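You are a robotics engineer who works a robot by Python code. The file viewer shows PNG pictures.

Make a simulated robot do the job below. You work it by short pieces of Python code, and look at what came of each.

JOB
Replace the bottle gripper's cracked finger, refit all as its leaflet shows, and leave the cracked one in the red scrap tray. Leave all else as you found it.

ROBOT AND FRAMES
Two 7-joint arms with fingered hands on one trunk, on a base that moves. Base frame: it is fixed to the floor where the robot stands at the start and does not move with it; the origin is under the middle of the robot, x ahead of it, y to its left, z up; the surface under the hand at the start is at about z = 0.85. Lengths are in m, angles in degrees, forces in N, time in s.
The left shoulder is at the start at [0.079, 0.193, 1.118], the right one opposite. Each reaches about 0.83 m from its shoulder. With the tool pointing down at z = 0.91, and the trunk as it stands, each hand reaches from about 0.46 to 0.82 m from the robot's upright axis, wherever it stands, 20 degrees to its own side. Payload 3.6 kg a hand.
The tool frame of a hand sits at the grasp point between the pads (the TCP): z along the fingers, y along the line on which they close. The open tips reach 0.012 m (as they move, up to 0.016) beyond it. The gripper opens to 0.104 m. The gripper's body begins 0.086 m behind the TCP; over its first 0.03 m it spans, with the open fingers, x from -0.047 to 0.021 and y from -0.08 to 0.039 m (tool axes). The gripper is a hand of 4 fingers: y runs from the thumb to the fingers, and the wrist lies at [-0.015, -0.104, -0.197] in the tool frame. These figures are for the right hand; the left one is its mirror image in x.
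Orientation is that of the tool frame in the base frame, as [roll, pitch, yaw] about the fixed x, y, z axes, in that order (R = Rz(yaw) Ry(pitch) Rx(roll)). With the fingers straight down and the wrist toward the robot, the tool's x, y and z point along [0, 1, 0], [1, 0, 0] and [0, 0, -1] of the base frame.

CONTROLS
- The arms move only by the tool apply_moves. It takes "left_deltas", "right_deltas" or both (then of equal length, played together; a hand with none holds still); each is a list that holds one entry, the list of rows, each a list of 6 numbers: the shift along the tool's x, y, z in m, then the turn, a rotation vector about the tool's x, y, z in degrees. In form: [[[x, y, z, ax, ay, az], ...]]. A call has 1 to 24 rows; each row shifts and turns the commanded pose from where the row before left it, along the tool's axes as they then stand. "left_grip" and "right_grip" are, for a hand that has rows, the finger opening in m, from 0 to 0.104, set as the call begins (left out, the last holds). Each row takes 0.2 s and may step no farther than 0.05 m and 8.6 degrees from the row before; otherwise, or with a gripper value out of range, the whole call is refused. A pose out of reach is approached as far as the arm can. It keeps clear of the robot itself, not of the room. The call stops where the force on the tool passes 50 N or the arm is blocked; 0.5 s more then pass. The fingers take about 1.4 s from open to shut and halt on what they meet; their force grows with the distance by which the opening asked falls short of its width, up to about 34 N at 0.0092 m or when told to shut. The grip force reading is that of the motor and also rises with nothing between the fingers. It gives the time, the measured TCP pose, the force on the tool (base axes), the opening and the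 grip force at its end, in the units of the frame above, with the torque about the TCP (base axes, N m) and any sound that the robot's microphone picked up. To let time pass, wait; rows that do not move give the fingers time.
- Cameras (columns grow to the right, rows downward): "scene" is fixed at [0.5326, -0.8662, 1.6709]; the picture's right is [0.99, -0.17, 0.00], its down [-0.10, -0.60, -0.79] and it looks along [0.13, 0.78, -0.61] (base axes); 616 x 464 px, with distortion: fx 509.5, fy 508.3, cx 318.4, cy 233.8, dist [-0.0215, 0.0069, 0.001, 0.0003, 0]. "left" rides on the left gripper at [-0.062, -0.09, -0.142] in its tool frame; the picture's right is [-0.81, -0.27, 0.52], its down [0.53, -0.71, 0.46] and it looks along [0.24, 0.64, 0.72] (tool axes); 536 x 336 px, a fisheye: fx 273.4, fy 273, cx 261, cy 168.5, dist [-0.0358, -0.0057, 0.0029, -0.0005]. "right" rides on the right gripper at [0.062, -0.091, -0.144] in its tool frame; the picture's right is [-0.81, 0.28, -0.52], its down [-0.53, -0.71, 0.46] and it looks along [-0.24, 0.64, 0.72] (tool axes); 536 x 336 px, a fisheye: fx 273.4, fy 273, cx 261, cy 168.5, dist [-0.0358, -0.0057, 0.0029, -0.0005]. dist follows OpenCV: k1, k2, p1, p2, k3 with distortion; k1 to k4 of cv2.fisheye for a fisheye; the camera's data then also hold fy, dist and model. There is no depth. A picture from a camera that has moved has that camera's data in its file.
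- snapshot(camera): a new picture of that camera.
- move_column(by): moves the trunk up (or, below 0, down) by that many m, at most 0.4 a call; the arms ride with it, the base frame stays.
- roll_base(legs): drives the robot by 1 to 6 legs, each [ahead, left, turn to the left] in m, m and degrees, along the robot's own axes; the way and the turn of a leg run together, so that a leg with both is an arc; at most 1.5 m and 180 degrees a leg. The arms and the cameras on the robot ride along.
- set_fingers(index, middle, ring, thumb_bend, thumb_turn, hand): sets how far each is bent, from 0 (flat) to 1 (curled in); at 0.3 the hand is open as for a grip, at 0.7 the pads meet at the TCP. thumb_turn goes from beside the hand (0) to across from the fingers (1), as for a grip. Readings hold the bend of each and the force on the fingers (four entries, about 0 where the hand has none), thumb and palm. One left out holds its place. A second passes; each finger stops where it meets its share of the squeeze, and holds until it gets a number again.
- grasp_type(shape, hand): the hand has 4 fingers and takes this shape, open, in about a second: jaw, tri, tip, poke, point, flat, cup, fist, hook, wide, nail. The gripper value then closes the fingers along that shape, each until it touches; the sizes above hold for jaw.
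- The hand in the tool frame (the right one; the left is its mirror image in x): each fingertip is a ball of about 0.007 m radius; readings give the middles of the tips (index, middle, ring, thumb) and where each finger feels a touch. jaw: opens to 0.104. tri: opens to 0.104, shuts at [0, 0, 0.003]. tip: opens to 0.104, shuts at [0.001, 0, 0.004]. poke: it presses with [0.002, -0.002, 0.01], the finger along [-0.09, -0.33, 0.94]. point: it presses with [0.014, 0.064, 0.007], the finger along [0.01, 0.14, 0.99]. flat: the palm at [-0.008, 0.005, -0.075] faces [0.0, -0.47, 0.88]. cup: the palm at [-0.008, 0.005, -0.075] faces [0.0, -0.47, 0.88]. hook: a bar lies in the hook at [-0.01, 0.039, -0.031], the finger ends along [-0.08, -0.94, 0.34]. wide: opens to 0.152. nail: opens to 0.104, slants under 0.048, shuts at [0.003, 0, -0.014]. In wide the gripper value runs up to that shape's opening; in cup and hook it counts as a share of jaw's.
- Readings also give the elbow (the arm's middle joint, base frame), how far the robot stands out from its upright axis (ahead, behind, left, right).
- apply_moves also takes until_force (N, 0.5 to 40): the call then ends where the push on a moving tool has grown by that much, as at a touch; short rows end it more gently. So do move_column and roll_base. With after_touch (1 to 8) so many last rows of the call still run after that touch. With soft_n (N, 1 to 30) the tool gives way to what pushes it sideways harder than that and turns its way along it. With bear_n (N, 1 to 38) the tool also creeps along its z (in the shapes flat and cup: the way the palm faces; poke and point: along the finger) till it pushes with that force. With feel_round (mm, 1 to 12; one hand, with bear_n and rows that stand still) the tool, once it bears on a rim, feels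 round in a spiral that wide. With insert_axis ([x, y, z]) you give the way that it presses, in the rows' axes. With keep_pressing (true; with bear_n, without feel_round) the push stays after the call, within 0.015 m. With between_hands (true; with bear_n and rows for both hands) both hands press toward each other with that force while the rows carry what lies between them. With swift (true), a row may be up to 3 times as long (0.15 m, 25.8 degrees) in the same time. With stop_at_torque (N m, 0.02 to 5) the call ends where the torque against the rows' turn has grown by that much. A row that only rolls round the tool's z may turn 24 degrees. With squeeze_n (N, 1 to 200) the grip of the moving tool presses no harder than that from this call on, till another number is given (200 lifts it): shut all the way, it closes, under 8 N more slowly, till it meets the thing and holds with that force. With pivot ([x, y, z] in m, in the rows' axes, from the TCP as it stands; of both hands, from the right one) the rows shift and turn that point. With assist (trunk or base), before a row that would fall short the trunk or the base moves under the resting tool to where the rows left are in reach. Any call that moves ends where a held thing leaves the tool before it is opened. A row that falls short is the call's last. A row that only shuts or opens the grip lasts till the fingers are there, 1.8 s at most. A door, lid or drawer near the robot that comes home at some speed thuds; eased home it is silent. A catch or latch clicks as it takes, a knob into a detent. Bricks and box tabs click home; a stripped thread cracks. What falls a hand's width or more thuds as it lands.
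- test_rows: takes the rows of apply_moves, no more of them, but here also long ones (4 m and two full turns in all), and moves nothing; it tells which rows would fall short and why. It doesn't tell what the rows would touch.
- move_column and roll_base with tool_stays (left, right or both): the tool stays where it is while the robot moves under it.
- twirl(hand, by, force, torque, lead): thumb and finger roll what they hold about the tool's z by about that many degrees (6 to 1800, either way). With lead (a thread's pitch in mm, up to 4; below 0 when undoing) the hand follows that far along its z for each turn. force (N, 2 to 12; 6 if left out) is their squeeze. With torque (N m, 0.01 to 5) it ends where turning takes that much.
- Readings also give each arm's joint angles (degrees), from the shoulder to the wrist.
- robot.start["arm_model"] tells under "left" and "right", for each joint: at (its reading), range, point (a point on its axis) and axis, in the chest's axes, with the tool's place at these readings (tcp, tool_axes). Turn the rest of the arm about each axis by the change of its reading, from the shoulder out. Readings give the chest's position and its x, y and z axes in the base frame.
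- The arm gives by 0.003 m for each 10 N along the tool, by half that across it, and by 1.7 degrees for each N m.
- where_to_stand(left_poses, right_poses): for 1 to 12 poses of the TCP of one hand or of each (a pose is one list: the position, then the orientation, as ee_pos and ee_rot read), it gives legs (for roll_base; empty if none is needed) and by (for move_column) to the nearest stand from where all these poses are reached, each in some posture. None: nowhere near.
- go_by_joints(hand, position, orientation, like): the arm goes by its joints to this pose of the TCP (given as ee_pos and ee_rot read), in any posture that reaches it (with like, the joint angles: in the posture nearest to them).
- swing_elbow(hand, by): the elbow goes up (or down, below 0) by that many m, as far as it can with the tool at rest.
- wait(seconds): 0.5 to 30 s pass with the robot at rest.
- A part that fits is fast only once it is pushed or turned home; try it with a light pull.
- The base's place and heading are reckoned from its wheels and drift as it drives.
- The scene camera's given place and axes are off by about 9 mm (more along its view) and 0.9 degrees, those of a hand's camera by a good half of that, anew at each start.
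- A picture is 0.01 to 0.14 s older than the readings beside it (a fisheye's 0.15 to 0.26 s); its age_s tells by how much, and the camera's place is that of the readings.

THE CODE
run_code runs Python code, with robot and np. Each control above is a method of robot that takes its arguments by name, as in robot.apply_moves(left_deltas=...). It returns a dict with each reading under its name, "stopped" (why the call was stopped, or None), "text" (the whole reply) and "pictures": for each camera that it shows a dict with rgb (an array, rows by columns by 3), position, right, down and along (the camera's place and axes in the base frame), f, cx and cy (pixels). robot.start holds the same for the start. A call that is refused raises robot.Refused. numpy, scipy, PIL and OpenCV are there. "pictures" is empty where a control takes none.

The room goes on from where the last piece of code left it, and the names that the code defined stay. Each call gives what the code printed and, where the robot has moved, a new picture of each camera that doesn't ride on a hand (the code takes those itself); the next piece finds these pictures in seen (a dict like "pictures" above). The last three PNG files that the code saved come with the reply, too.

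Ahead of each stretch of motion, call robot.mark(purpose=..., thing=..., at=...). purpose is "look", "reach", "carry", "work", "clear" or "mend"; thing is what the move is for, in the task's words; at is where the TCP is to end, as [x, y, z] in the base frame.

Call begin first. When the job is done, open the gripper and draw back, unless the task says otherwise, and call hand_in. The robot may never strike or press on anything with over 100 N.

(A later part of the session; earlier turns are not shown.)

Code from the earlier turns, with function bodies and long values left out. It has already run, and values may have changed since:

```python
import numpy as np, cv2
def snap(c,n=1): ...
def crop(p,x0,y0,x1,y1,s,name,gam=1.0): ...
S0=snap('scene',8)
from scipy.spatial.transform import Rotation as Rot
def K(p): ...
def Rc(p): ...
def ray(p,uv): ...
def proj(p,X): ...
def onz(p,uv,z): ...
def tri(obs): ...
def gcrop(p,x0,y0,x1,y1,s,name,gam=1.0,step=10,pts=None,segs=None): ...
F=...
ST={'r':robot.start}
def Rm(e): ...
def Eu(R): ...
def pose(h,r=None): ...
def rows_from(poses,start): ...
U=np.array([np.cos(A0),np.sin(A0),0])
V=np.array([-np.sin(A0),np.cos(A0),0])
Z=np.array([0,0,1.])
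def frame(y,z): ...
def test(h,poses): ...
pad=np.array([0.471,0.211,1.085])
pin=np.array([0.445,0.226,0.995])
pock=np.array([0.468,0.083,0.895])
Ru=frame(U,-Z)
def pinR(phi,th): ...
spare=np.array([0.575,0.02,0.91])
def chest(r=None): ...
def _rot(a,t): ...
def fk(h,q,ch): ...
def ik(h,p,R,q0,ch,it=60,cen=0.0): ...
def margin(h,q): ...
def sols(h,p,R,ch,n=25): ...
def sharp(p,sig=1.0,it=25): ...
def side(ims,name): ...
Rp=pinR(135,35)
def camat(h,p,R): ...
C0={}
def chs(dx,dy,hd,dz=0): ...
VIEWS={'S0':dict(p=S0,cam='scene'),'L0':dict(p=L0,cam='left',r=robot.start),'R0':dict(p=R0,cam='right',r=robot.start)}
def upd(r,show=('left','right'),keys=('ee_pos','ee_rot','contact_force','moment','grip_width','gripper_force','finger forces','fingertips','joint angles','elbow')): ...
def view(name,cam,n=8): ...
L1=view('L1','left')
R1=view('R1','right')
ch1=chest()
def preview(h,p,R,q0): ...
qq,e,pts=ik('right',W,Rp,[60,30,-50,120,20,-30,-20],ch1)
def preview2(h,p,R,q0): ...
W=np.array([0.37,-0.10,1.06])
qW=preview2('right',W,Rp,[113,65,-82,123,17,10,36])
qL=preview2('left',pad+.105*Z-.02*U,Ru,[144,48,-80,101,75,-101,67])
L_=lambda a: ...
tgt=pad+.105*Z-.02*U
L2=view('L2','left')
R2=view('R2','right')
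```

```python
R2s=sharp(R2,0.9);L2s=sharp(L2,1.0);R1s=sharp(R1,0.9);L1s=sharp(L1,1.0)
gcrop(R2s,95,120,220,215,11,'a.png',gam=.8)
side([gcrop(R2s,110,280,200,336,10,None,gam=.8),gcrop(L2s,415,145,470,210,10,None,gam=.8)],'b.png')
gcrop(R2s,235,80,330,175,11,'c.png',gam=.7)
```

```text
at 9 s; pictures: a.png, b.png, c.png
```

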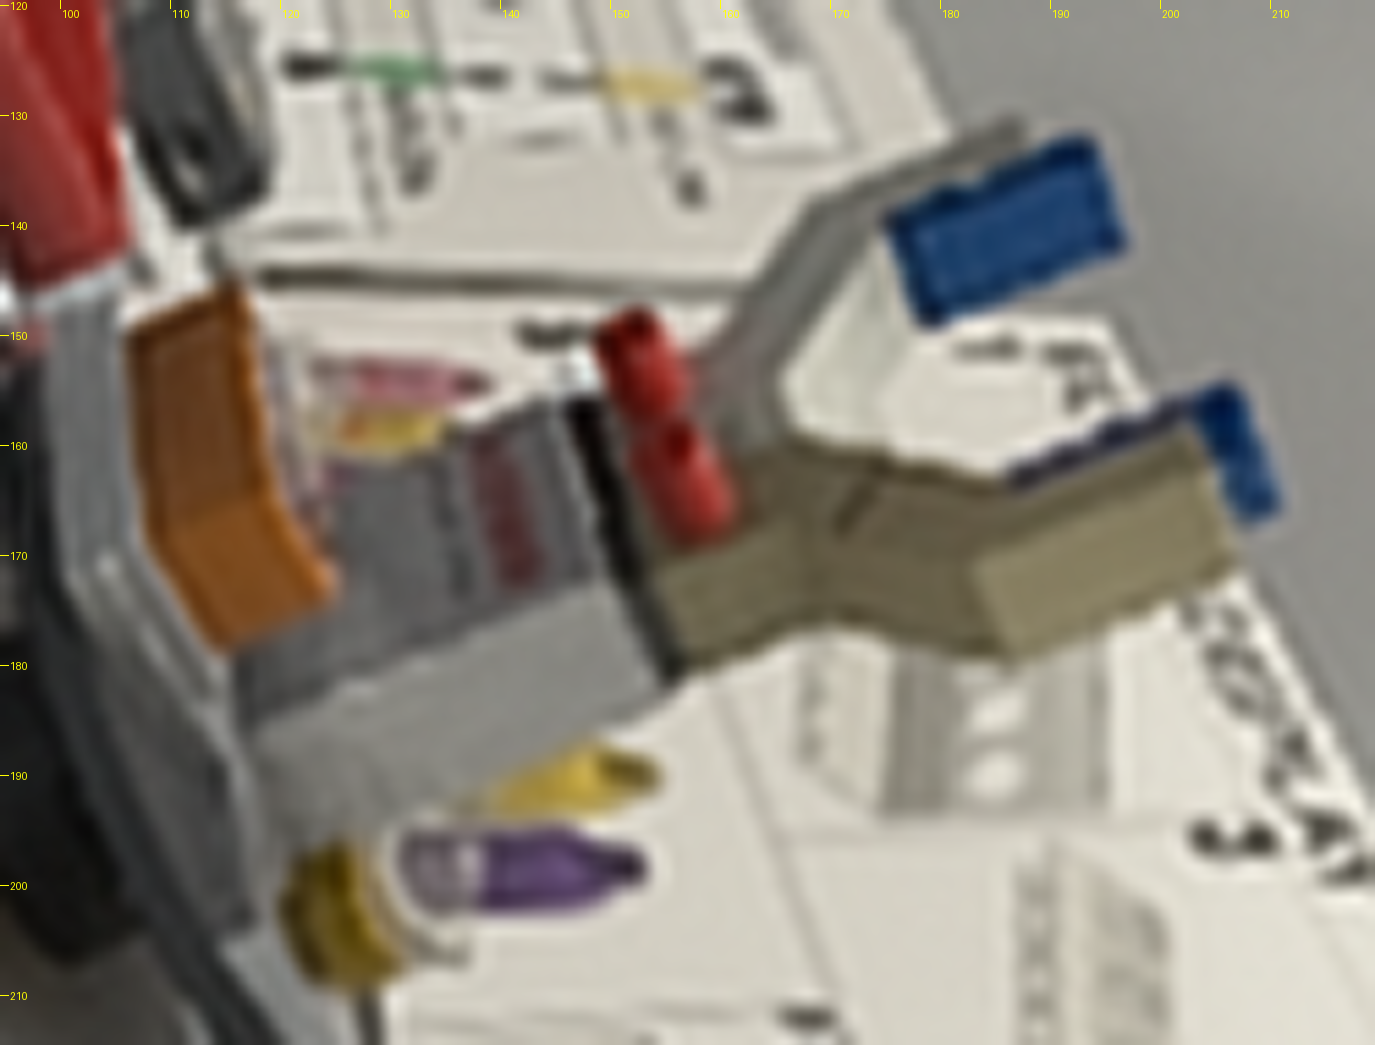

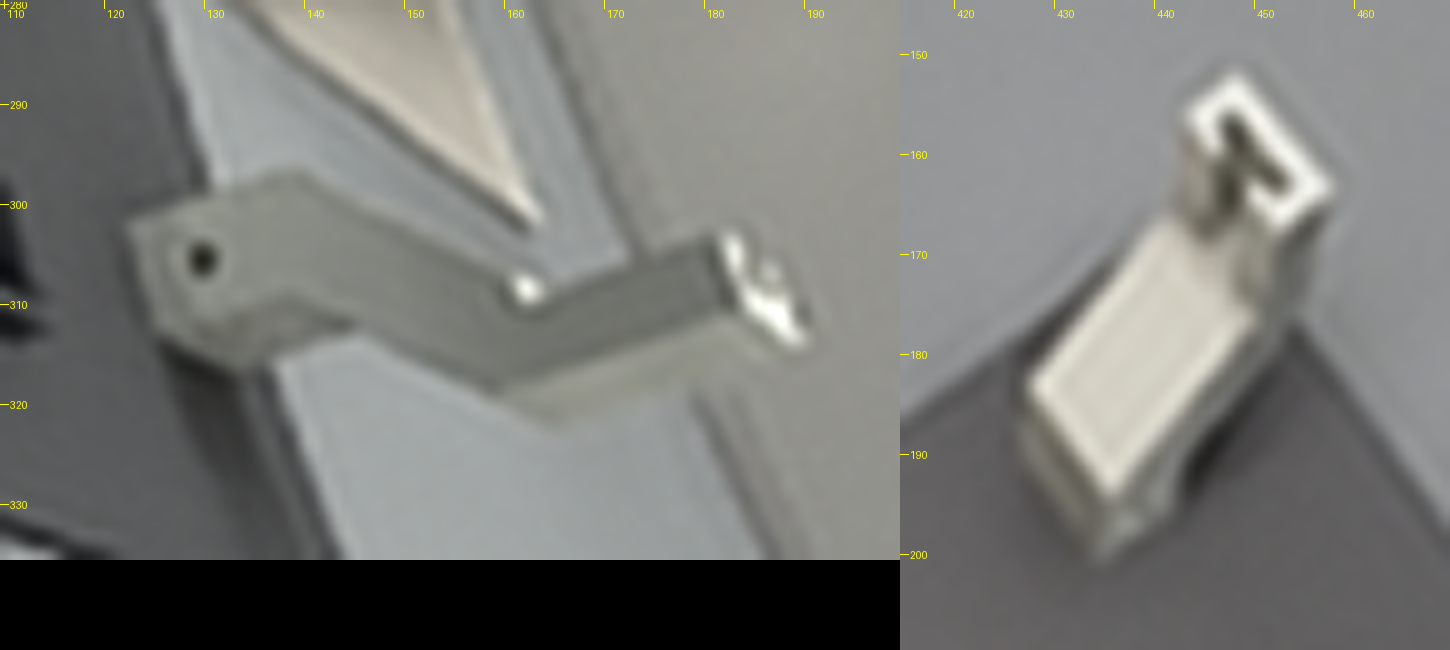

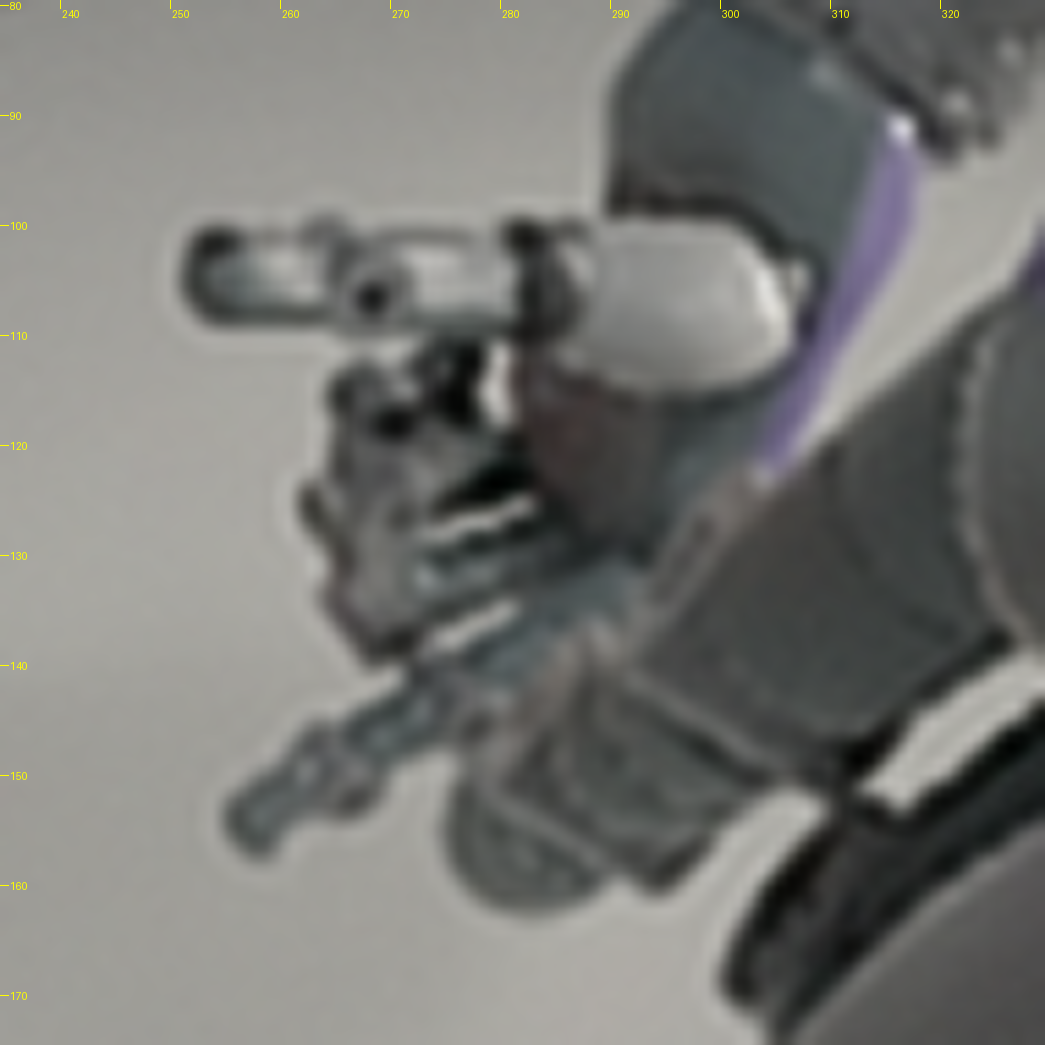

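```python
from scipy.optimize import least_squares
def blob(p,uv,r=2.5,sign=1):
    g=p['f32'].mean(2); u,v=uv
    for it in range(3):
        x0,y0=int(round(u)),int(round(v)); n=int(np.ceil(r))
        yy,xx=np.mgrid[y0-n:y0+n+1,x0-n:x0+n+1]; a=g[yy,xx]*sign; m=(xx-u)**2+(yy-v)**2<=r*r+1
        f=lambda t:(t[2]*np.exp(-((xx-t[0])**2+(yy-t[1])**2)/(2*t[3]**2))+t[4]-a)[m]
        t=least_squares(f,[u,v,a.max()-np.median(a),1.2,np.median(a)]).x
        if np.hypot(t[0]-uv[0],t[1]-uv[1])>3: return None
        u,v=t[:2]
    return np.array([u,v])
OBS=[]  # (view,name,uv,sigma)
def add(v,n,uv,s=0.4,b=0):
    uv=np.array(uv,float)
    if b:
        q=blob(VIEWS[v]['p'],uv,sign=b,r=2.0 if v[0]=='S' else 2.5)
        if q is None: print('miss',v,n); return
        uv=q
    global OBS
    OBS=[o for o in OBS if not(o[0]==v and o[1]==n)]+[(v,n,uv,s)]
for k in ['bRR','bRF','bLF','kLR','kLF','kRF']:
    for c,uv in F[k].items(): add(c+'0',k,uv,.25,1)
add('L0','bLR',(365.3,188.7),.25,1); add('S0','kRR',(284.3,275.1),.25,1)
for v,d in {'L1':dict(bLR=(349.3,163.5),bLF=(388.2,192.4),bRF=(424.3,145.1),kLR=(397,107.8),kLF=(466.2,146.6),kRF=(487.8,105.9)),
 'R1':dict(bRR=(116.6,147.8),bRF=(101.6,197.8),bLF=(42.4,177.4),kLR=(138.9,155.5),kLF=(118.2,247),kRF=(186.2,261.6)),
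 'L2':dict(bRR=(360.4,226.8),bRF=(389.8,283),bLF=(318.3,319.2),kLR=(385.5,211.6),kLF=(438.5,309),kRF=(503.2,259.3)),
 'R2':dict(kLF=(49.3,190),kRF=(53.2,298.2),bRF=(82,200.5),bRR=(115,240),bLF=(81.6,147.8))}.items():
    for k,uv in d.items(): add(v,k,uv,.25 if v!='R2' else .5,1)
rings={'S0':[(267.6,191),(274.5,199),(281.7,207)],'L0':[(356.6,135),(367.5,121.3),(378,108.7)],'R0':[(81,121),(98.5,126.5),(117,131.8)],
'L1':[(340.4,114.5),None,(360.8,90.8)],'R1':[None,(120.4,103.3),(137.6,109)],'L2':[(303.7,203),(323.3,190.5),(343.3,177.7)],'R2':[(146,223),(151.4,238.8),(157,255)]}
for v,l in rings.items():
    for i,uv in enumerate(l):
        if uv is not None: add(v,f'ring{i}',uv,.3,1)
for v,uv in dict(S0=(330,134),L0=(323.5,22.2),R0=(174.5,30.2),L1=(307.8,13.0),R1=(194.5,17.4),L2=(288.9,55.0),R2=(254.6,252.8)).items(): add(v,'dTR',uv,.8)
# mount corrections and per-view pose noise
CAL={'left':np.zeros(6),'right':np.zeros(6),'scene':np.zeros(6)}; DV={}; PTS={}; ODO=np.zeros(3)
def toolpose(v,h,dv=None,odo=None):
    dv=DV if dv is None else dv; odo=ODO if odo is None else odo
    p,R=pose(h,VIEWS[v]['r']); d=dv.get(v) if VIEWS[v]['cam']==h else None
    if v in('L0','R0'):
        Q=Rot.from_euler('z',odo[2]).as_matrix(); p=Q@p+[odo[0],odo[1],0]; R=Q@R
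    if d is not None: p=p+d[:3]; R=Rot.from_rotvec(d[3:]).as_matrix()@R
    return p,R
def camc(h,p,R,cal=None):
    cal=CAL if cal is None else cal; c=C0[h]; q=dict(c['p']); q['position']=p+R@(c['t']+cal[h][:3]); M=R@Rot.from_rotvec(cal[h][3:]).as_matrix()@c['R']; q['right'],q['down'],q['along']=M.T; return q
def cam(v,cal=None,dv=None,odo=None):
    cal=CAL if cal is None else cal; Vw=VIEWS[v]; h=Vw['cam']
    if h=='scene':
        q={k:x for k,x in S0.items() if k not in('rgb','f32')}; q['position']=S0['position']+cal[h][:3]; q['right'],q['down'],q['along']=(Rot.from_rotvec(cal[h][3:]).as_matrix()@Rc(S0)).T
    else: q=camc(h,*toolpose(v,h,dv,odo),cal)
    q['f32']=Vw['p']['f32']; q['rgb']=Vw['p']['rgb']; return q
TIPS=[] # (view,hand,idx,uv,sigma)
def BA(verbose=True,sp=0.0004,sr=0.08):
    global ODO
    names=sorted({o[1] for o in OBS if sum(x[1]==o[1] for x in OBS)>1}); vs=sorted({o[0] for o in OBS if VIEWS[o[0]]['cam']!='scene'})
    for n in names:
        if n not in PTS: PTS[n]=tri([(cam(o[0]),o[2]) for o in OBS if o[1]==n])[0]
    x0=np.r_[CAL['left'],CAL['right'],CAL['scene'],ODO,np.concatenate([DV.get(v,np.zeros(6)) for v in vs]),np.concatenate([PTS[n] for n in names])]
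    byv={}
    for o in OBS:
        if o[1] in names: byv.setdefault(o[0],[]).append(o)
    def un(x):
        cal=dict(left=x[:6],right=x[6:12],scene=x[12:18]); odo=x[18:21]; dv={v:x[21+6*i:27+6*i] for i,v in enumerate(vs)}; k=21+6*len(vs)
        return cal,odo,dv,{n:x[k+3*i:k+3*i+3] for i,n in enumerate(names)}
    def res(x,det=False):
        cal,odo,dv,pts=un(x); out=[];D=[];cs={}
        for v,l in byv.items():
            c=cs[v]=cam(v,cal,dv,odo); e=proj(c,[pts[o[1]] for o in l])-np.array([o[2] for o in l]); out.append((e/np.array([o[3] for o in l])[:,None]).ravel())
            if det: D+=[(v,o[1],ee,o[3]) for o,ee in zip(l,e)]
        for v,h,i,uv,s in TIPS:
            c=cs.get(v) or cam(v,cal,dv,odo); p,R=toolpose(v,h,dv,odo); e=proj(c,p+R@np.array(VIEWS[v]['r'][h+'_fingertips'][i]))[0]-uv; out.append(e/s)
            if det: D.append((v,f'{h}tip{i}',e,0))
        for h,a,b in(('left',.004,.4),('right',.004,.4),('scene',.008,.7)): out+= [cal[h][:3]/a,cal[h][3:]/np.radians(b)]
        out.append(odo/[.003,.003,np.radians(.3)])
        for v in vs: out+=[dv[v][:3]/sp,dv[v][3:]/np.radians(sr)]
        return D if det else np.concatenate(out)
    s=least_squares(res,x0,loss='soft_l1',f_scale=2,x_scale=1e-3,max_nfev=25)
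    cal,ODO,dv,pts=un(s.x); CAL.update(cal);DV.update(dv);PTS.update(pts)
    cov=np.linalg.pinv(s.jac.T@s.jac); sd=np.sqrt(np.diag(cov))
    if verbose:
        print('cost',round(s.cost,1),'n',len(s.fun)-len(x0))
        for i,h in enumerate(('left','right','scene')): print(h,(cal[h][:3]*1e3).round(1),np.degrees(cal[h][3:]).round(2),'sd',(sd[6*i:6*i+3]*1e3).round(1),np.degrees(sd[6*i+3:6*i+6]).round(2))
        print('odo',ODO)
        for v in vs: print(' ',v,(dv[v][:3]*1e3).round(1),np.degrees(dv[v][3:]).round(2),end=';')
        print()
        for v,n,e,sg in res(s.x,True):
            if np.abs(e).max()>2*sg: print('   res',v,n,e.round(1))
TIPS=[('R2','right',0,np.array((283.3,154.4)),1.2),('R2','right',3,np.array((235.8,299.)),1.5),('R2','left',3,np.array((255,104.7)),.7),('R2','left',0,np.array((258.7,153.7)),.7)]
BA()
for n,X in PTS.items(): print(n,X)
ims=[]
for v,h,boxes in(('L2','left',[(228,135,268,175),(280,275,320,315)]),('R2','right',[(265,135,305,175),(215,278,255,318)])):
    c=cam(v); p,R=toolpose(v,h); T=np.array(VIEWS[v]['r'][h+'_fingertips'])@R.T+p
    def circ(c,X,r=0.007,n=24):
        d=X-c['position']; d/=np.linalg.norm(d); a=np.cross(d,[0.3,0.5,0.8]); a/=np.linalg.norm(a); b=np.cross(d,a); t=np.linspace(0,2*np.pi,n,endpoint=False)
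        return proj(c,X+r*(np.outer(np.cos(t),a)+np.outer(np.sin(t),b)))
    for bx in boxes: ims.append(gcrop(sharp(c,1.0,10),*bx,9,None,gam=.6,pts=np.r_[circ(c,T[0]),circ(c,T[3])]))
side(ims,'a.png')
```

```text
miss L1 kLR
miss L1 kRF
miss R2 bRR
miss R2 bLF
cost 50.5 n 101
left [  7.6  -8.5 -13.7] [-0.13 -0.02  0.17] sd [1.9 1.9 1.3] [0.19 0.17 0.14]
right [ 1.7 -4.3 -1. ] [ 0.38 -0.08  0.24] sd [1.  1.2 1.2] [0.16 0.13 0.15]
scene [  1.1 -15.1   2.3] [-0.37 -0.15  0.11] sd [4.8 4.2 5. ] [0.23 0.25 0.18]
odo [ 0.0026 -0.0022  0.003 ]
  L0 [ 0.1 -0.1  0. ] [-0.06 -0.03  0.08];  L1 [ 0.3 -0.   0. ] [-0.03 -0.07  0.06];  L2 [-0.6  0.1 -0. ] [ 0.04  0.15 -0.27];  R0 [-0.   0.1  0.1] [ 0.04  0.01 -0.03];  R1 [0.3 0.1 0.1] [-0.   -0.08  0.1 ];  R2 [ 0.3 -0.2 -0.2] [ 0.    0.04 -0.11];
   res L0 kLR [-0.5 -0.1]
   res L2 bRF [0.  0.5]
   res R2 righttip0 [-1.4  1.2]
   res R2 righttip3 [ 1.  -2.1]
   res R2 lefttip3 [0.8 1.5]
   res R2 lefttip0 [0.7 1.2]
bLF [0.3755 0.2969 0.8554]
bLR [0.494  0.336  0.8553]
bRF [0.4208 0.1596 0.8563]
bRR [0.539  0.1989 0.8554]
dTR [0.7448 0.206  1.1136]
kLF [0.3533 0.078  0.8546]
kLR [0.5562 0.1454 0.8538]
kRF [ 0.3987 -0.0584  0.854 ]
ring0 [0.592  0.2889 0.9119]
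ring1 [0.606  0.2473 0.9122]
ring2 [0.6199 0.2058 0.9124]
at 9 s; pictures: a.png
```

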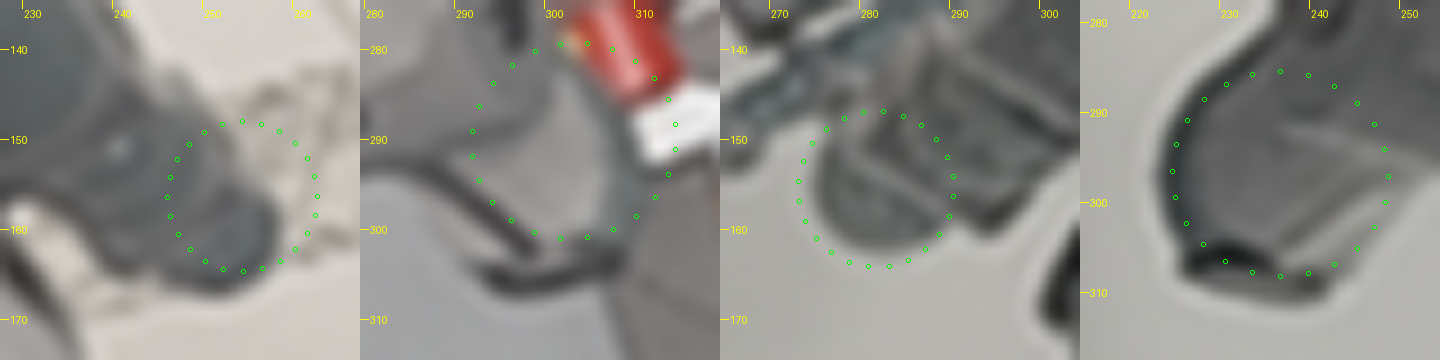

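```python
import inspect
TIPS+=[('L2','left',0,np.array((250.7,158.8)),1.0),('L2','left',3,np.array((298.2,296.)),1.5)]
def BA(verbose=True,sp=0.0004,sr=0.08,st=0.005):
    global ODO
    names=sorted({o[1] for o in OBS if sum(x[1]==o[1] for x in OBS)>1}); vs=sorted({o[0] for o in OBS if VIEWS[o[0]]['cam']!='scene'})
    for n in names:
        if n not in PTS: PTS[n]=tri([(cam(o[0]),o[2]) for o in OBS if o[1]==n])[0]
    x0=np.r_[CAL['left'],CAL['right'],CAL['scene'],ODO,np.concatenate([DV.get(v,np.zeros(6)) for v in vs]),np.concatenate([PTS[n] for n in names])]
    byv={}
    for o in OBS:
        if o[1] in names: byv.setdefault(o[0],[]).append(o)
    def un(x):
        cal=dict(left=x[:6],right=x[6:12],scene=x[12:18]); odo=x[18:21]; dv={v:x[21+6*i:27+6*i] for i,v in enumerate(vs)}; k=21+6*len(vs)
        return cal,odo,dv,{n:x[k+3*i:k+3*i+3] for i,n in enumerate(names)}
    def res(x,det=False):
        cal,odo,dv,pts=un(x); out=[];D=[];cs={}
        for v,l in byv.items():
            c=cs[v]=cam(v,cal,dv,odo); e=proj(c,[pts[o[1]] for o in l])-np.array([o[2] for o in l]); out.append((e/np.array([o[3] for o in l])[:,None]).ravel())
            if det: D+=[(v,o[1],ee,o[3]) for o,ee in zip(l,e)]
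        for v,h,i,uv,s in TIPS:
            c=cs.get(v) or cam(v,cal,dv,odo); p,R=toolpose(v,h,dv,odo); e=proj(c,p+R@np.array(VIEWS[v]['r'][h+'_fingertips'][i]))[0]-uv; out.append(e/s)
            if det: D.append((v,f'{h}tip{i}',e,0))
        for h,a,b in(('left',.008,.5),('right',.008,.5),('scene',.012,.8)): out+= [cal[h][:3]/a,cal[h][3:]/np.radians(b)]
        out.append(odo/[.003,.003,np.radians(.3)])
        for v in vs: out+=[dv[v][:3]/sp,dv[v][3:]/np.radians(sr)]
        return D if det else np.concatenate(out)
    s=least_squares(res,x0,loss='soft_l1',f_scale=2,x_scale=1e-3,max_nfev=20)
    cal,ODO,dv,pts=un(s.x); CAL.update(cal);DV.update(dv);PTS.update(pts)
    cov=np.linalg.pinv(s.jac.T@s.jac); sd=np.sqrt(np.diag(cov))
    if verbose:
        print('cost',round(s.cost,1),'n',len(s.fun)-len(x0))
        for i,h in enumerate(('left','right','scene')): print(h,(cal[h][:3]*1e3).round(1),np.degrees(cal[h][3:]).round(2),'sd',(sd[6*i:6*i+3]*1e3).round(1),np.degrees(sd[6*i+3:6*i+6]).round(2))
        print('odo',ODO)
        for v in vs: print(' ',v,(dv[v][:3]*1e3).round(1),np.degrees(dv[v][3:]).round(2),end=';')
        print()
        for v,n,e,sg in res(s.x,True):
            if np.abs(e).max()>2*sg: print('   res',v,n,e.round(1))
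BA()
for n,X in PTS.items(): print(n,X)
for a,b in(('bLF','bLR'),('bRF','bRR'),('kLF','kLR')): d=PTS[b]-PTS[a]; print(np.linalg.norm(d),np.degrees(np.arctan2(d[1],d[0])))
for a,b in(('bRF','bLF'),('bRR','bLR'),('kRF','kLF')): d=PTS[b]-PTS[a]; print(np.linalg.norm(d),np.degrees(np.arctan2(d[1],d[0]))-90)
O=np.mean([PTS[k] for k in('bLF','bLR','bRF','bRR')],0); print(O)
B=np.array([U,V,Z]).T
def loc(X): return (np.array(X)-np.array([O[0],O[1],0]))@B
def glo(x): return np.array(x)@B.T+np.array([O[0],O[1],0])
T2=lambda **k:tri([(cam(v),np.array(uv,float)) for v,uv in k.items()])
for nm,kw in dict(padTopFrontIn=dict(L2=(315.6,243),R2=(205,153.5),R0=(58.6,136.7)),finTopFrontOut=dict(L2=(334.8,237.7),R2=(203,163.2),R0=(70.5,145.3)),finKnee=dict(L2=(343.3,245),R2=(182.8,171.5),R0=(71,160)),
  finInKnee=dict(L2=(317,265),R2=(166.5,159),R0=(49,158)),pinFront=dict(L2=(332.3,274.2),R2=(155.3,161.3)),
  spTopFrontOut=dict(L2=(457.5,163.5),R2=(183,310.3),R0=(189.7,199.7)),spInKnee=dict(L2=(435.7,194),R2=(138.5,296.7),R0=(159.3,204.3))).items():
    X,e=T2(**kw); print(nm,(loc(X)*1e3).round(1),e)
```

```text
cost 49.1 n 105
left [  4.   -7.6 -13.1] [-0.11  0.12  0.19] sd [1.  1.2 1. ] [0.15 0.16 0.14]
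right [ 1.8 -4.2 -0.5] [ 0.37 -0.19  0.31] sd [1.  1.2 1.1] [0.16 0.13 0.16]
scene [  0.5 -14.    0.2] [-0.35 -0.12  0.07] sd [5.4 4.3 5.6] [0.26 0.27 0.19]
odo [ 0.0026 -0.0022  0.0027]
  L0 [ 0.1 -0.1  0.1] [-0.07 -0.03  0.09];  L1 [ 0.4 -0.1  0.1] [-0.04 -0.1   0.06];  L2 [-1.1  0.3 -0. ] [ 0.07  0.29 -0.28];  R0 [-0.   0.1  0.1] [ 0.04  0.01 -0.04];  R1 [0.4 0.  0.1] [-0.01 -0.1   0.07];  R2 [ 0.2 -0.3 -0.3] [-0.02  0.03 -0.09];
   res L0 kLR [-0.5 -0.1]
   res L2 bRF [-0.   0.6]
   res R2 righttip0 [-1.5  0.7]
   res R2 righttip3 [ 1.  -2.1]
   res R2 lefttip3 [0.6 1.1]
   res R2 lefttip0 [0.4 0.9]
   res L2 lefttip0 [0.7 0.2]
   res L2 lefttip3 [ 0.9 -2.4]
bLF [0.3758 0.2947 0.8567]
bLR [0.4942 0.3336 0.8562]
bRF [0.4208 0.1579 0.8574]
bRR [0.5386 0.1969 0.8565]
dTR [0.7436 0.2035 1.1138]
kLF [0.3535 0.0767 0.8556]
kLR [0.5558 0.1435 0.8548]
kRF [ 0.3987 -0.0594  0.8549]
ring0 [0.5915 0.2864 0.9129]
ring1 [0.6054 0.2449 0.9132]
ring2 [0.6193 0.2036 0.9133]
0.12459753806346337 18.176066492926676
0.12410288473220414 18.341536774166865
0.21304993747434556 18.29539458439064
0.14404949721201185 18.216897166007058
0.14369002354632826 18.018616990203583
0.14333015418409065 18.361389822039285
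[0.4574 0.2457 0.8567]
padTopFrontIn [ -10.4  -33.2 1083.3] [[-0.7, 0.3], [0.4, 0.5], [-0.3, 0.7]]
finTopFrontOut [ -10.6  -52.3 1071.5] [[-0.8, -0.7], [0.1, -0.1], [0.1, 0.9]]
finKnee [ -10.9  -51.5 1033. ] [[-0.5, 0.1], [-0.1, -0.3], [0.6, 0.1]]
finInKnee [ -11.7   -7.5 1014.8] [[-0.1, 0.1], [0.2, 0.4], [-0.3, 0.2]]
pinFront [-27.  -16.8 994.3] [[0.1, -0.4], [-0.1, -0.3]]
spTopFrontOut [  22.7 -265.3  944. ] [[-0.0, -0.1], [0.8, 0.6], [-0.7, 0.2]]
spInKnee [  22.2 -218.6  886.3] [[-0.1, 0.1], [0.3, 0.3], [-0.2, 0.1]]
at 9 s; pictures: none, as the robot has not moved
```

```python
BA(False,sp=0.0008,sr=0.2)
A0=np.radians(18.25); U=np.array([np.cos(A0),np.sin(A0),0]);V=np.array([-np.sin(A0),np.cos(A0),0]); B=np.array([U,V,Z]).T
O=np.mean([PTS[k] for k in('bLF','bLR','bRF','bRR')],0); print(O,CAL,DV['L2'])
def onplane(c,uv,n,X0):
    d=ray(c,uv); t=((X0-c['position'])@n)/(d@n); return c['position']+d*t[:,None]
X,e=T2(L2=(435.7,194),R2=(138.5,296.7),R0=(159.3,204.3)); print(loc(X))
P_=loc(onplane(cam('R2'),[(129.8,305.3),(122.3,301.5),(138.5,296.7),(163,310.8),(181.5,303),(183,310.3),(159,319),(138,309),(125,312.7)],U,X))*1e3
print(P_[0]); print((P_-P_[0]).round(1))
X,e=T2(L2=(317,265),R2=(166.5,159),R0=(49,158)); print(loc(X)*1e3)
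print((loc(onplane(cam('R2'),[(166.5,159),(203,163.2),(182.8,171.5),(167,167),(154,171.5),(205,153.5),(185.8,162.5),(187,164.5),(201.5,158.5),(158,165.5)],U,X))*1e3).round(1))
```

```text
[0.4576 0.2457 0.8578] {'left': array([ 0.0039, -0.0064, -0.012 , -0.0015,  0.0016,  0.0027]), 'right': array([ 0.001 , -0.003 ,  0.0009,  0.0065, -0.0014,  0.0051]), 'scene': array([ 0.0022, -0.0105, -0.0002, -0.007 ,  0.0004,  0.0007])} [-0.0013  0.0004  0.0004  0.002   0.0052 -0.0071]
[ 0.023  -0.218   0.8868]
[  23.0437 -225.4269  867.6689]
[[  0.    0.    0. ]
 [ -0.   10.3 -10.6]
 [  0.    8.   18.8]
 [ -0.  -27.3  48. ]
 [  0.  -27.   78.6]
 [ -0.  -38.1  76.2]
 [ -0.  -36.7  37.4]
 [  0.  -10.3  11.3]
 [ -0.   -8.6 -12. ]]
[ -11.3355   -7.728  1015.0664]
[[ -11.3   -6.9 1015. ]
 [ -11.3  -54.2 1071.2]
 [ -11.3  -53.5 1033.1]
 [ -11.3  -27.3 1010.4]
 [ -11.3  -24.6  985.3]
 [ -11.3  -33.5 1083. ]
 [ -11.3  -35.8 1044.7]
 [ -11.3  -41.7 1045. ]
 [ -11.3  -42.  1072.9]
 [ -11.3  -14.1  996. ]]
at 9 s; pictures: none, as the robot has not moved
```

```python
from scipy.spatial import ConvexHull
from scipy.ndimage import map_coordinates
SH=dict(d=13.,w=9.5,c0=11.,c1=19.,b2=26.,c2=48.,c3=76.,b3=38.,c4=37.5,c5=11., pw=13.,pt=6.,pn=4.,pf=4.,nw=4.5,fw=8.5,ph=40.,pr=7.,pl=16.,sr=2.5,sl=33.,cl=0.5)
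def prism(poly,axis,lo,hi):
    out=[]
    for t in(lo,hi):
        for p in poly:
            q=list(p); q.insert(axis,t); out.append(q)
    return np.array(out,float)
def pedges(poly,axis,lo,hi):
    v=prism(poly,axis,lo,hi); n=len(poly); E=[]
    for i in range(n): j=(i+1)%n; E+=[(v[i],v[j]),(v[n+i],v[n+j]),(v[i],v[n+i])]
    return E
def geom(kind,s):
    # returns edges (mm) and convex pieces
    if kind=='finger':
        P=[(s['w'],-s['c0']),(s['w'],s['c1']),(-s['b2'],s['c2']),(-s['b2'],s['c3']),(-s['b3'],s['c3']),(-s['b3'],s['c4']),(-s['w'],s['c5']),(-s['w'],-s['c0'])]
        E=pedges(P,0,-s['d'],s['d']); Cx=[[P[i] for i in ix] for ix in((0,1,6,7),(1,2,5,6),(2,3,4,5))]
        return np.array(E),[(c,0,-s['d'],s['d']) for c in Cx]
    if kind=='pad':  # origin: top, middle of the face plate's back
        a,t,n,f,nw,fw=s['pw'],s['pt'],s['pn'],s['pf'],s['nw'],s['fw']
        P=[(-a,t),(a,t),(a,0),(nw,0),(nw,-n),(fw,-n),(fw,-n-f),(-fw,-n-f),(-fw,-n),(-nw,-n),(-nw,0),(-a,0)]
        return np.array(pedges(P,2,-s['ph'],0)),[([P[i] for i in ix],2,-s['ph'],0) for ix in((0,1,2,11),(3,4,9,10),(5,6,7,8))]
    if kind=='pin': # origin: shoulder, axis +a
        t=np.linspace(0,2*np.pi,16,endpoint=False); c=np.c_[np.cos(t),np.sin(t)]
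        return None,[(c*s['pr'],0,-s['pl'],0),(c*s['sr'],0,0,s['sl'])]
def pin_edges(s,cl):  # cl: camera in the pin's frame (mm)
    E=[]; an=np.arctan2(cl[2],cl[1]); D=np.hypot(cl[1],cl[2])
    for r,a0,a1 in((s['pr'],-s['pl']+1,-.5),(s['sr'],1,s['sl']-3)):
        for sg in(1,-1):
            t=an+sg*np.arccos(min(1,r/D)); E.append(((a0,r*np.cos(t),r*np.sin(t)),(a1,r*np.cos(t),r*np.sin(t))))
    t=an+np.linspace(0,2*np.pi,13)
    for a in(-s['pl'],0):
        for i in range(12): E.append(((a,s['pr']*np.cos(t[i]),s['pr']*np.sin(t[i])),(a,s['pr']*np.cos(t[i+1]),s['pr']*np.sin(t[i+1]))))
    return np.array(E)
OBJ={}  # name -> dict(kind,p,R,hand)
def setobj(n,kind,p,R,hand=None,sp=.005,sr=3): OBJ[n]=dict(kind=kind,p=np.array(p,float),R=R,hand=hand,x=np.zeros(6),sp=sp,sr=sr)
def objpose(n,v=None,x=None,dv=None,odo=None):
    o=OBJ[n]; x=o['x'] if x is None else x; p=o['p']+x[:3]; R=Rot.from_rotvec(x[3:]).as_matrix()@o['R']
    if o['hand'] and v is not None:
        tp,tR=toolpose(v,o['hand'],dv,odo); return tp+tR@p,tR@R
    return p,R
def objedges(n,c,p,R,s,G=None):
    k=OBJ[n]['kind']
    E=pin_edges(s,(c['position']-p)@R*1e3) if k=='pin' else (G[k] if G else geom(k,s)[0])
    return p+(E*1e-3)@R.T
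def hulls(v,names):
    Hs=[]
    for n in names:
        p,R=objpose(n,v)
        for c in geom(OBJ[n]['kind'],SH)[1]: Hs.append(ConvexHull(p+(prism(*c)*1e-3)@R.T).equations)
    return Hs
def visible(c,X,Hs,eps=0.0003):
    ok=np.ones(len(X),bool); D=X-c['position']
    for Hq in Hs:
        num=-(Hq[:,:3]@c['position']+Hq[:,3]+eps); den=D@Hq[:,:3].T
        with np.errstate(divide='ignore',invalid='ignore'): t=num/den
        t0=np.max(np.where(den<0,t,-np.inf),1); t1=np.min(np.where(den>0,t,np.inf),1)
        ok&=~((t0<t1)&(t0<1)&(t1>0))
    return ok
VOBJ={};MASK={};EDG={}
def inmask(v,uv):
    h,w=VIEWS[v]['p']['f32'].shape[:2]; m=(uv[:,0]<3)|(uv[:,1]<3)|(uv[:,0]>w-4)|(uv[:,1]>h-4)
    for poly in MASK.get(v,[]): m|=np.array([cv2.pointPolygonTest(np.float32(poly),(float(a),float(b)),False)>=0 for a,b in uv])
    return m
def samples(v,c,step=2.0):
    Hs=hulls(v,VOBJ[v]); out=[]
    for n in VOBJ[v]:
        p,R=objpose(n,v); E=objedges(n,c,p,R,SH)
        for i,(a,b) in enumerate(E):
            ua,ub=proj(c,[a,b]); Ln=np.linalg.norm(ub-ua); ispin=OBJ[n]['kind']=='pin' and i>=4
            if Ln<(1 if ispin else 3): continue
            m=max(1,int((Ln-2)/step)+1); mg=min(.5,1.5/Ln); ts=np.array([.5]) if m==1 else np.linspace(mg,1-mg,m)
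            X=a+np.outer(ts,b-a); uv=proj(c,X); ok=visible(c,X,Hs)&~inmask(v,uv); nn=np.array([-(ub-ua)[1],(ub-ua)[0]])/Ln
            out+=[(n,i,t,q,nn) for t,q,o in zip(ts,uv,ok) if o]
    return out
def detect(v,rng=1.5,thr=5.):
    c=cam(v); img=c['f32']; Sm=samples(v,c); out=[]
    if not Sm: EDG[v]=[]; return
    UV=np.array([s[3] for s in Sm]); NN=np.array([s[4] for s in Sm]); ds=np.arange(-rng-.5,rng+.51,.25)
    Q=UV[:,None]+ds[None,:,None]*NN[:,None]; pr=np.stack([map_coordinates(img[...,k],[Q[...,1],Q[...,0]],order=3) for k in range(3)],-1)
    g=np.linalg.norm(pr[:,4:]-pr[:,:-4],axis=2)/np.sqrt(3); dd=ds[2:-2]
    for j,s in enumerate(Sm):
        d=UV-s[3]; near=(np.abs(d@s[4])<2.0)&(np.abs(d@s[4])>.5)&(np.abs(d@np.array([s[4][1],-s[4][0]]))<1.2)&(np.abs(NN@s[4])>.85)
        if near.any(): continue
        k=np.argmax(g[j])
        if k==0 or k==len(dd)-1 or g[j,k]<thr: continue
        a,b,cc=g[j,k-1:k+2]; off=dd[k]+.25*.5*(a-cc)/(a-2*b+cc-1e-9)
        out.append((s[0],s[1],s[2],s[3]+off*s[4],s[4],np.hypot(.4,5/g[j,k])))
    EDG[v]=out
def show(v,box,s=10,name=None,gam=.75,shp=True,extra=None):
    c=cam(v); pts=[x[3] for x in samples(v,c,1.5)] if v in VOBJ else []
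    if extra is not None: pts=list(pts)+list(extra)
    return gcrop(sharp(c,.9,10) if shp and v[0]!='S' else c,*box,s,name,gam=gam,pts=pts)
SH0=dict(SH)
def FIT(views,objs,shape=(),cal=False,fdv=None,pts=False,sp=.0008,sr=.2,nfev=8,verbose=True,extra=None):
    global ODO
    fdv=[v for v in (views if fdv is None else fdv) if VIEWS[v]['cam']!='scene']
    names=sorted(n for n in PTS if any(o[1]==n and o[0] in views for o in OBS)); fp=names if pts else []
    x0=np.concatenate([np.r_[CAL['left'],CAL['right'],CAL['scene'],ODO] if cal else np.zeros(0)]+[DV.get(v,np.zeros(6)) for v in fdv]+[PTS[n] for n in fp]+[OBJ[n]['x'] for n in objs]+[np.array([SH[k]*1e-3 for k in shape])])
    ob={v:[o for o in OBS if o[0]==v and o[1] in names] for v in views}; eg={}
    for v in views:
        eg[v]={}
        for n in {e[0] for e in EDG.get(v,[])}:
            l=[e for e in EDG[v] if e[0]==n]; eg[v][n]=[np.array([e[k] for e in l]) for k in range(1,6)]
    def un(x):
        k=0; C=CAL; od=ODO
        if cal: C=dict(left=x[:6],right=x[6:12],scene=x[12:18]); od=x[18:21]; k=21
        dv=dict(DV); P=dict(PTS); ox={}; s=dict(SH)
        for v in fdv: dv[v]=x[k:k+6];k+=6
        for n in fp: P[n]=x[k:k+3];k+=3
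        for n in objs: ox[n]=x[k:k+6];k+=6
        for n in shape: s[n]=x[k]*1e3;k+=1
        return C,od,dv,P,ox,s
    def res(x):
        C,od,dv,P,ox,s=un(x); out=[]; G={k:geom(k,s)[0] for k in('finger','pad')}
        for v in views:
            c=cam(v,C,dv,od); l=ob[v]
            if l: out.append(((proj(c,[P[o[1]] for o in l])-np.array([o[2] for o in l]))/np.array([o[3] for o in l])[:,None]).ravel())
            for n,(I,Tt,Q,N,Sg) in eg[v].items():
                p,R=objpose(n,v,ox.get(n),dv,od); E=objedges(n,c,p,R,s,G); X=E[I,0]+Tt[:,None]*(E[I,1]-E[I,0]); out.append(((proj(c,X)-Q)*N).sum(1)/Sg)
            for vv,h,i,uv,sg in TIPS:
                if vv==v: p,R=toolpose(v,h,dv,od); out.append((proj(c,p+R@np.array(VIEWS[v]['r'][h+'_fingertips'][i]))[0]-uv)/sg)
        if cal:
            for h,a,b in(('left',.008,.5),('right',.008,.5),('scene',.012,.8)): out+= [C[h][:3]/a,C[h][3:]/np.radians(b)]
            out.append(od/[.003,.003,np.radians(.3)])
        for v in fdv: out+=[dv[v][:3]/sp,dv[v][3:]/np.radians(sr)]
        for n in objs: out+=[ox[n][:3]/OBJ[n]['sp'],ox[n][3:]/np.radians(OBJ[n]['sr'])]
        out.append(np.array([(s[k]-SH0[k])/1.5 for k in shape]))
        if extra: out.append(extra(ox,s))
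        return np.concatenate(out)
    r=least_squares(res,x0,loss='cauchy',f_scale=2,x_scale=1e-3,max_nfev=nfev)
    C,ODO,dv,P,ox,s=un(r.x); CAL.update(C);DV.update(dv);PTS.update(P);SH.update(s)
    for n in objs: OBJ[n]['x']=ox[n]
    if verbose:
        sd=np.sqrt(np.diag(np.linalg.pinv(r.jac.T@r.jac))); k=len(x0)-len(shape)-6*len(objs)
        print('rms',np.sqrt(np.mean(r.fun**2)).round(2),len(r.fun))
        if cal: print({h:((c[:3]*1e3).round(1).tolist(),np.degrees(c[3:]).round(2).tolist()) for h,c in CAL.items()})
        for v in fdv: print(' dv',v,(DV[v][:3]@B*1e3).round(1),np.degrees(DV[v][3:]@B).round(2))
        for i,n in enumerate(objs):
            vv=views[-1]; p,R=objpose(n,vv); print(' ',n,(loc(p)*1e3).round(1),np.degrees(Rot.from_matrix(B.T@R).as_rotvec()).round(1),'sd',(sd[k+6*i:k+6*i+3]*1e3).round(1),np.degrees(sd[k+6*i+3:k+6*i+6]).round(1))
        if shape: print({k:round(SH[k],1) for k in shape})
g3=lambda *a:glo(np.array(a)*1e-3)
Rz180=np.diag([-1.,-1,1])
setobj('old','finger',g3(1.7,-15.7,995.7),B); setobj('oth','finger',g3(1.7,15.3,995.7),B@Rz180,sr=1)
setobj('padR','pad',g3(1.7,-40.5,1083.5),B); setobj('padL','pad',g3(1.7,40,1083.5),B@Rz180,sr=1)
setobj('pinR','pin',g3(-11.3,-15.7,995.7),B,sr=1); setobj('pinL','pin',g3(-11.3,15.3,995.7),B,sr=1)
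setobj('new','finger',g3(36,-226.5,868),B)
for v in('L0','L1','L2','R0','R1','R2','S0'): VOBJ[v]=['old','oth','padR','padL','pinR','pinL','new']
MASK['L2']=[[(230,200),(272,240),(298,266),(304,282),(312,290),(310,310),(230,310)]]
MASK['S0']=[[(255,254),(272,254),(280,280),(250,280)]]
side([show('L2',(290,210,350,295)),show('R2',(140,120,215,190))],'a.png')
side([show('L2',(415,145,470,210)),show('R2',(115,285,195,330))],'b.png')
```

```text
at 9 s; pictures: a.png, b.png
```

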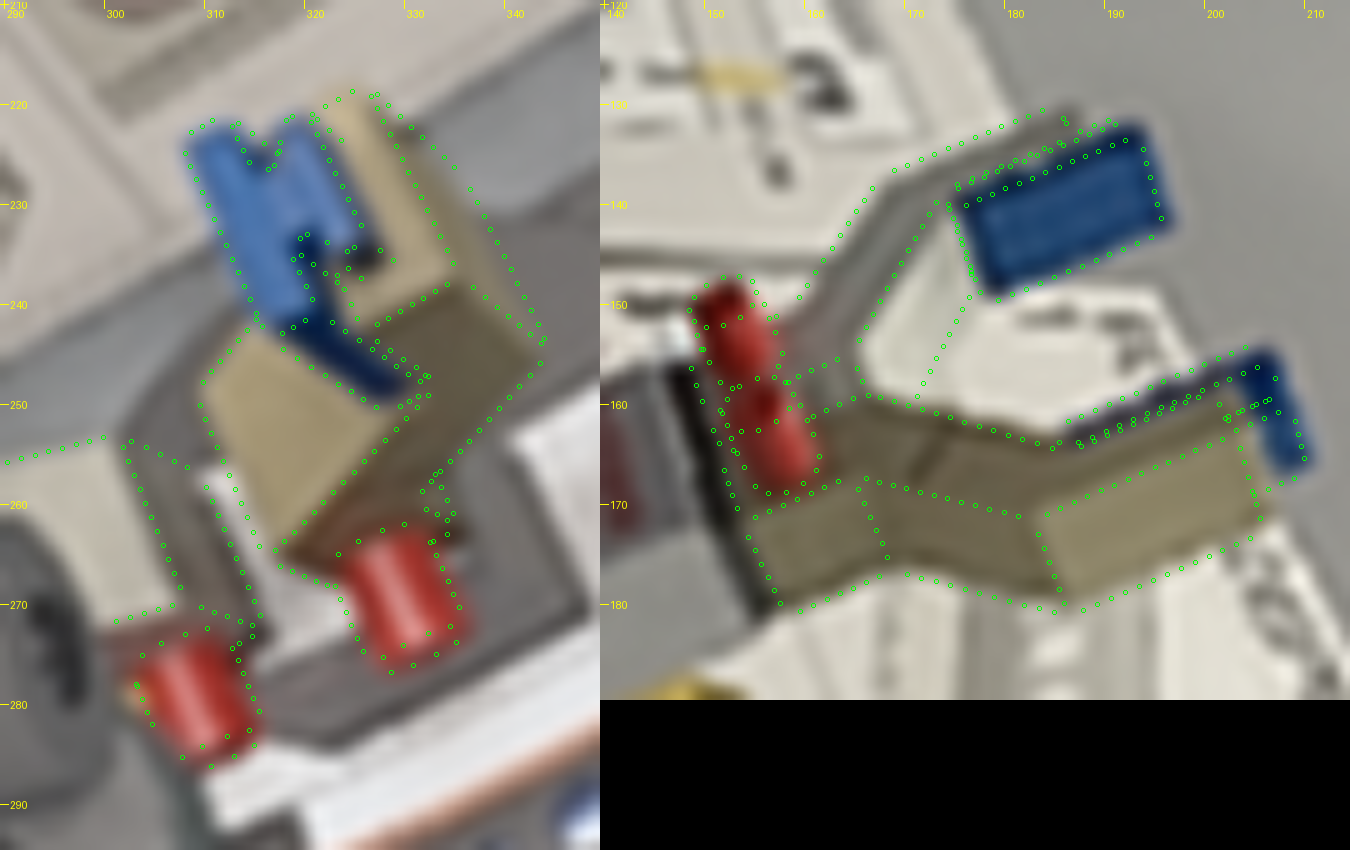

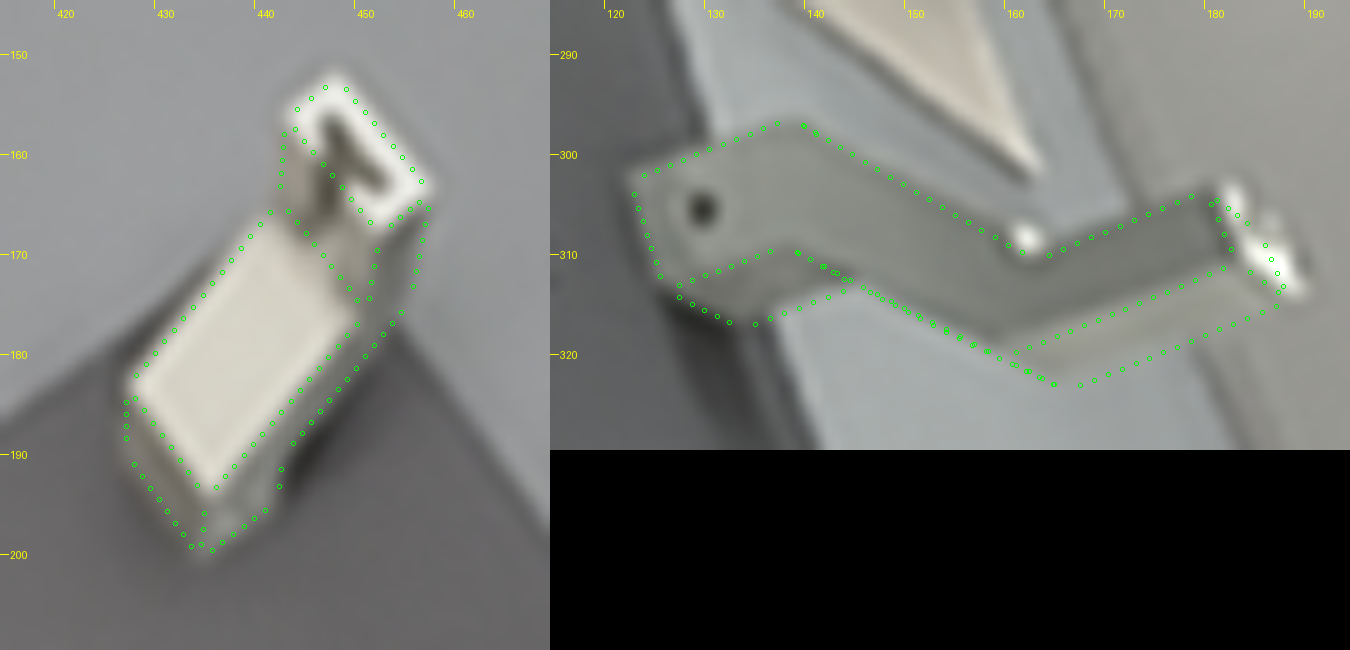

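```python
import time
allv=['L0','L1','R0','R1','S0','R2','L2']; allo=['old','oth','padR','padL','pinR','pinL','new']
for n in allo: OBJ[n]['sr']=0.7
t0=time.time()
for it in range(3):
    for v in allv: detect(v,1.5 if it<2 else 1.0)
    FIT(allv,allo,shape=['d','w','c0','c1','b2','c2','c3','b3','c4','c5','pw','pt','pf','fw','ph','pr','pl'],cal=True,pts=True,verbose=it==2,nfev=5)
    print(time.time()-t0)
print({v:len(EDG[v]) for v in allv})
side([show('L2',(290,210,350,295)),show('R2',(140,120,215,190))],'a.png')
side([show('R1',(40,70,120,150)),show('S0',(195,130,235,195))],'b.png')
```

```text
12.998653888702393
31.367067098617554
rms 0.65 1891
{'left': ([4.1, -5.9, -12.3], [-0.01, 0.02, 0.17]), 'right': ([1.5, -3.6, 0.3], [0.37, -0.19, 0.3]), 'scene': ([4.6, -16.8, -1.7], [-0.24, 0.13, 0.05])}
 dv L0 [-0.1 -0.3  0.5] [-0.03 -0.1   0.1 ]
 dv L1 [ 1.  -0.9  0.4] [ 0.02 -0.13  0.04]
 dv R0 [ 0.2  0.2 -0.2] [-0.03 -0.09 -0.09]
 dv R1 [ 0.3 -0.   0.2] [-0.05 -0.09 -0.  ]
 dv R2 [-0.1 -1.4 -0.1] [-0.14  0.09 -0.12]
 dv L2 [-0.8  2.1 -0.3] [-0.07  0.23 -0.46]
  old [  1.7 -16.1 996.3] [ 1.1 -0.1  0.8] sd [0.8 0.9 1.1] [0.3 0.2 0.3]
  oth [  1.4  15.3 996.3] [  0.6   2.6 179.5] sd [0.8 0.9 1.1] [0.3 0.3 0.3]
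  padR [   2.   -40.2 1084.3] [-0.5 -0.2  0.1] sd [0.7 0.8 0.8] [0.4 0.5 0.5]
  padL [   2.    39.9 1084. ] [ -0.2  -0.8 179.8] sd [0.8 0.8 0.8] [0.4 0.5 0.5]
  pinR [-11.9 -16.3 994.9] [-0.  -0.5 -0.3] sd [0.8 0.9 0.9] [0.7 0.8 0.7]
  pinL [-11.5  15.2 993.7] [-0.  -0.4 -0.1] sd [0.9 0.9 0.9] [0.7 0.7 0.7]
  new [  36.4 -226.8  868.5] [2.8 0.1 0.3] sd [1.1 1.2 1.2] [0.3 0.3 0.4]
{'d': np.float64(13.3), 'w': np.float64(9.3), 'c0': np.float64(13.4), 'c1': np.float64(18.3), 'b2': np.float64(21.5), 'c2': np.float64(49.0), 'c3': np.float64(78.0), 'b3': np.float64(34.9), 'c4': np.float64(37.2), 'c5': np.float64(11.2), 'pw': np.float64(11.6), 'pt': np.float64(6.0), 'pf': np.float64(3.6), 'fw': np.float64(7.6), 'ph': np.float64(39.7), 'pr': np.float64(6.2), 'pl': np.float64(15.9)}
49.25442695617676
{'L0': 258, 'L1': 241, 'R0': 272, 'R1': 267, 'S0': 104, 'R2': 266, 'L2': 229}
at 9 s; pictures: a.png, b.png
```

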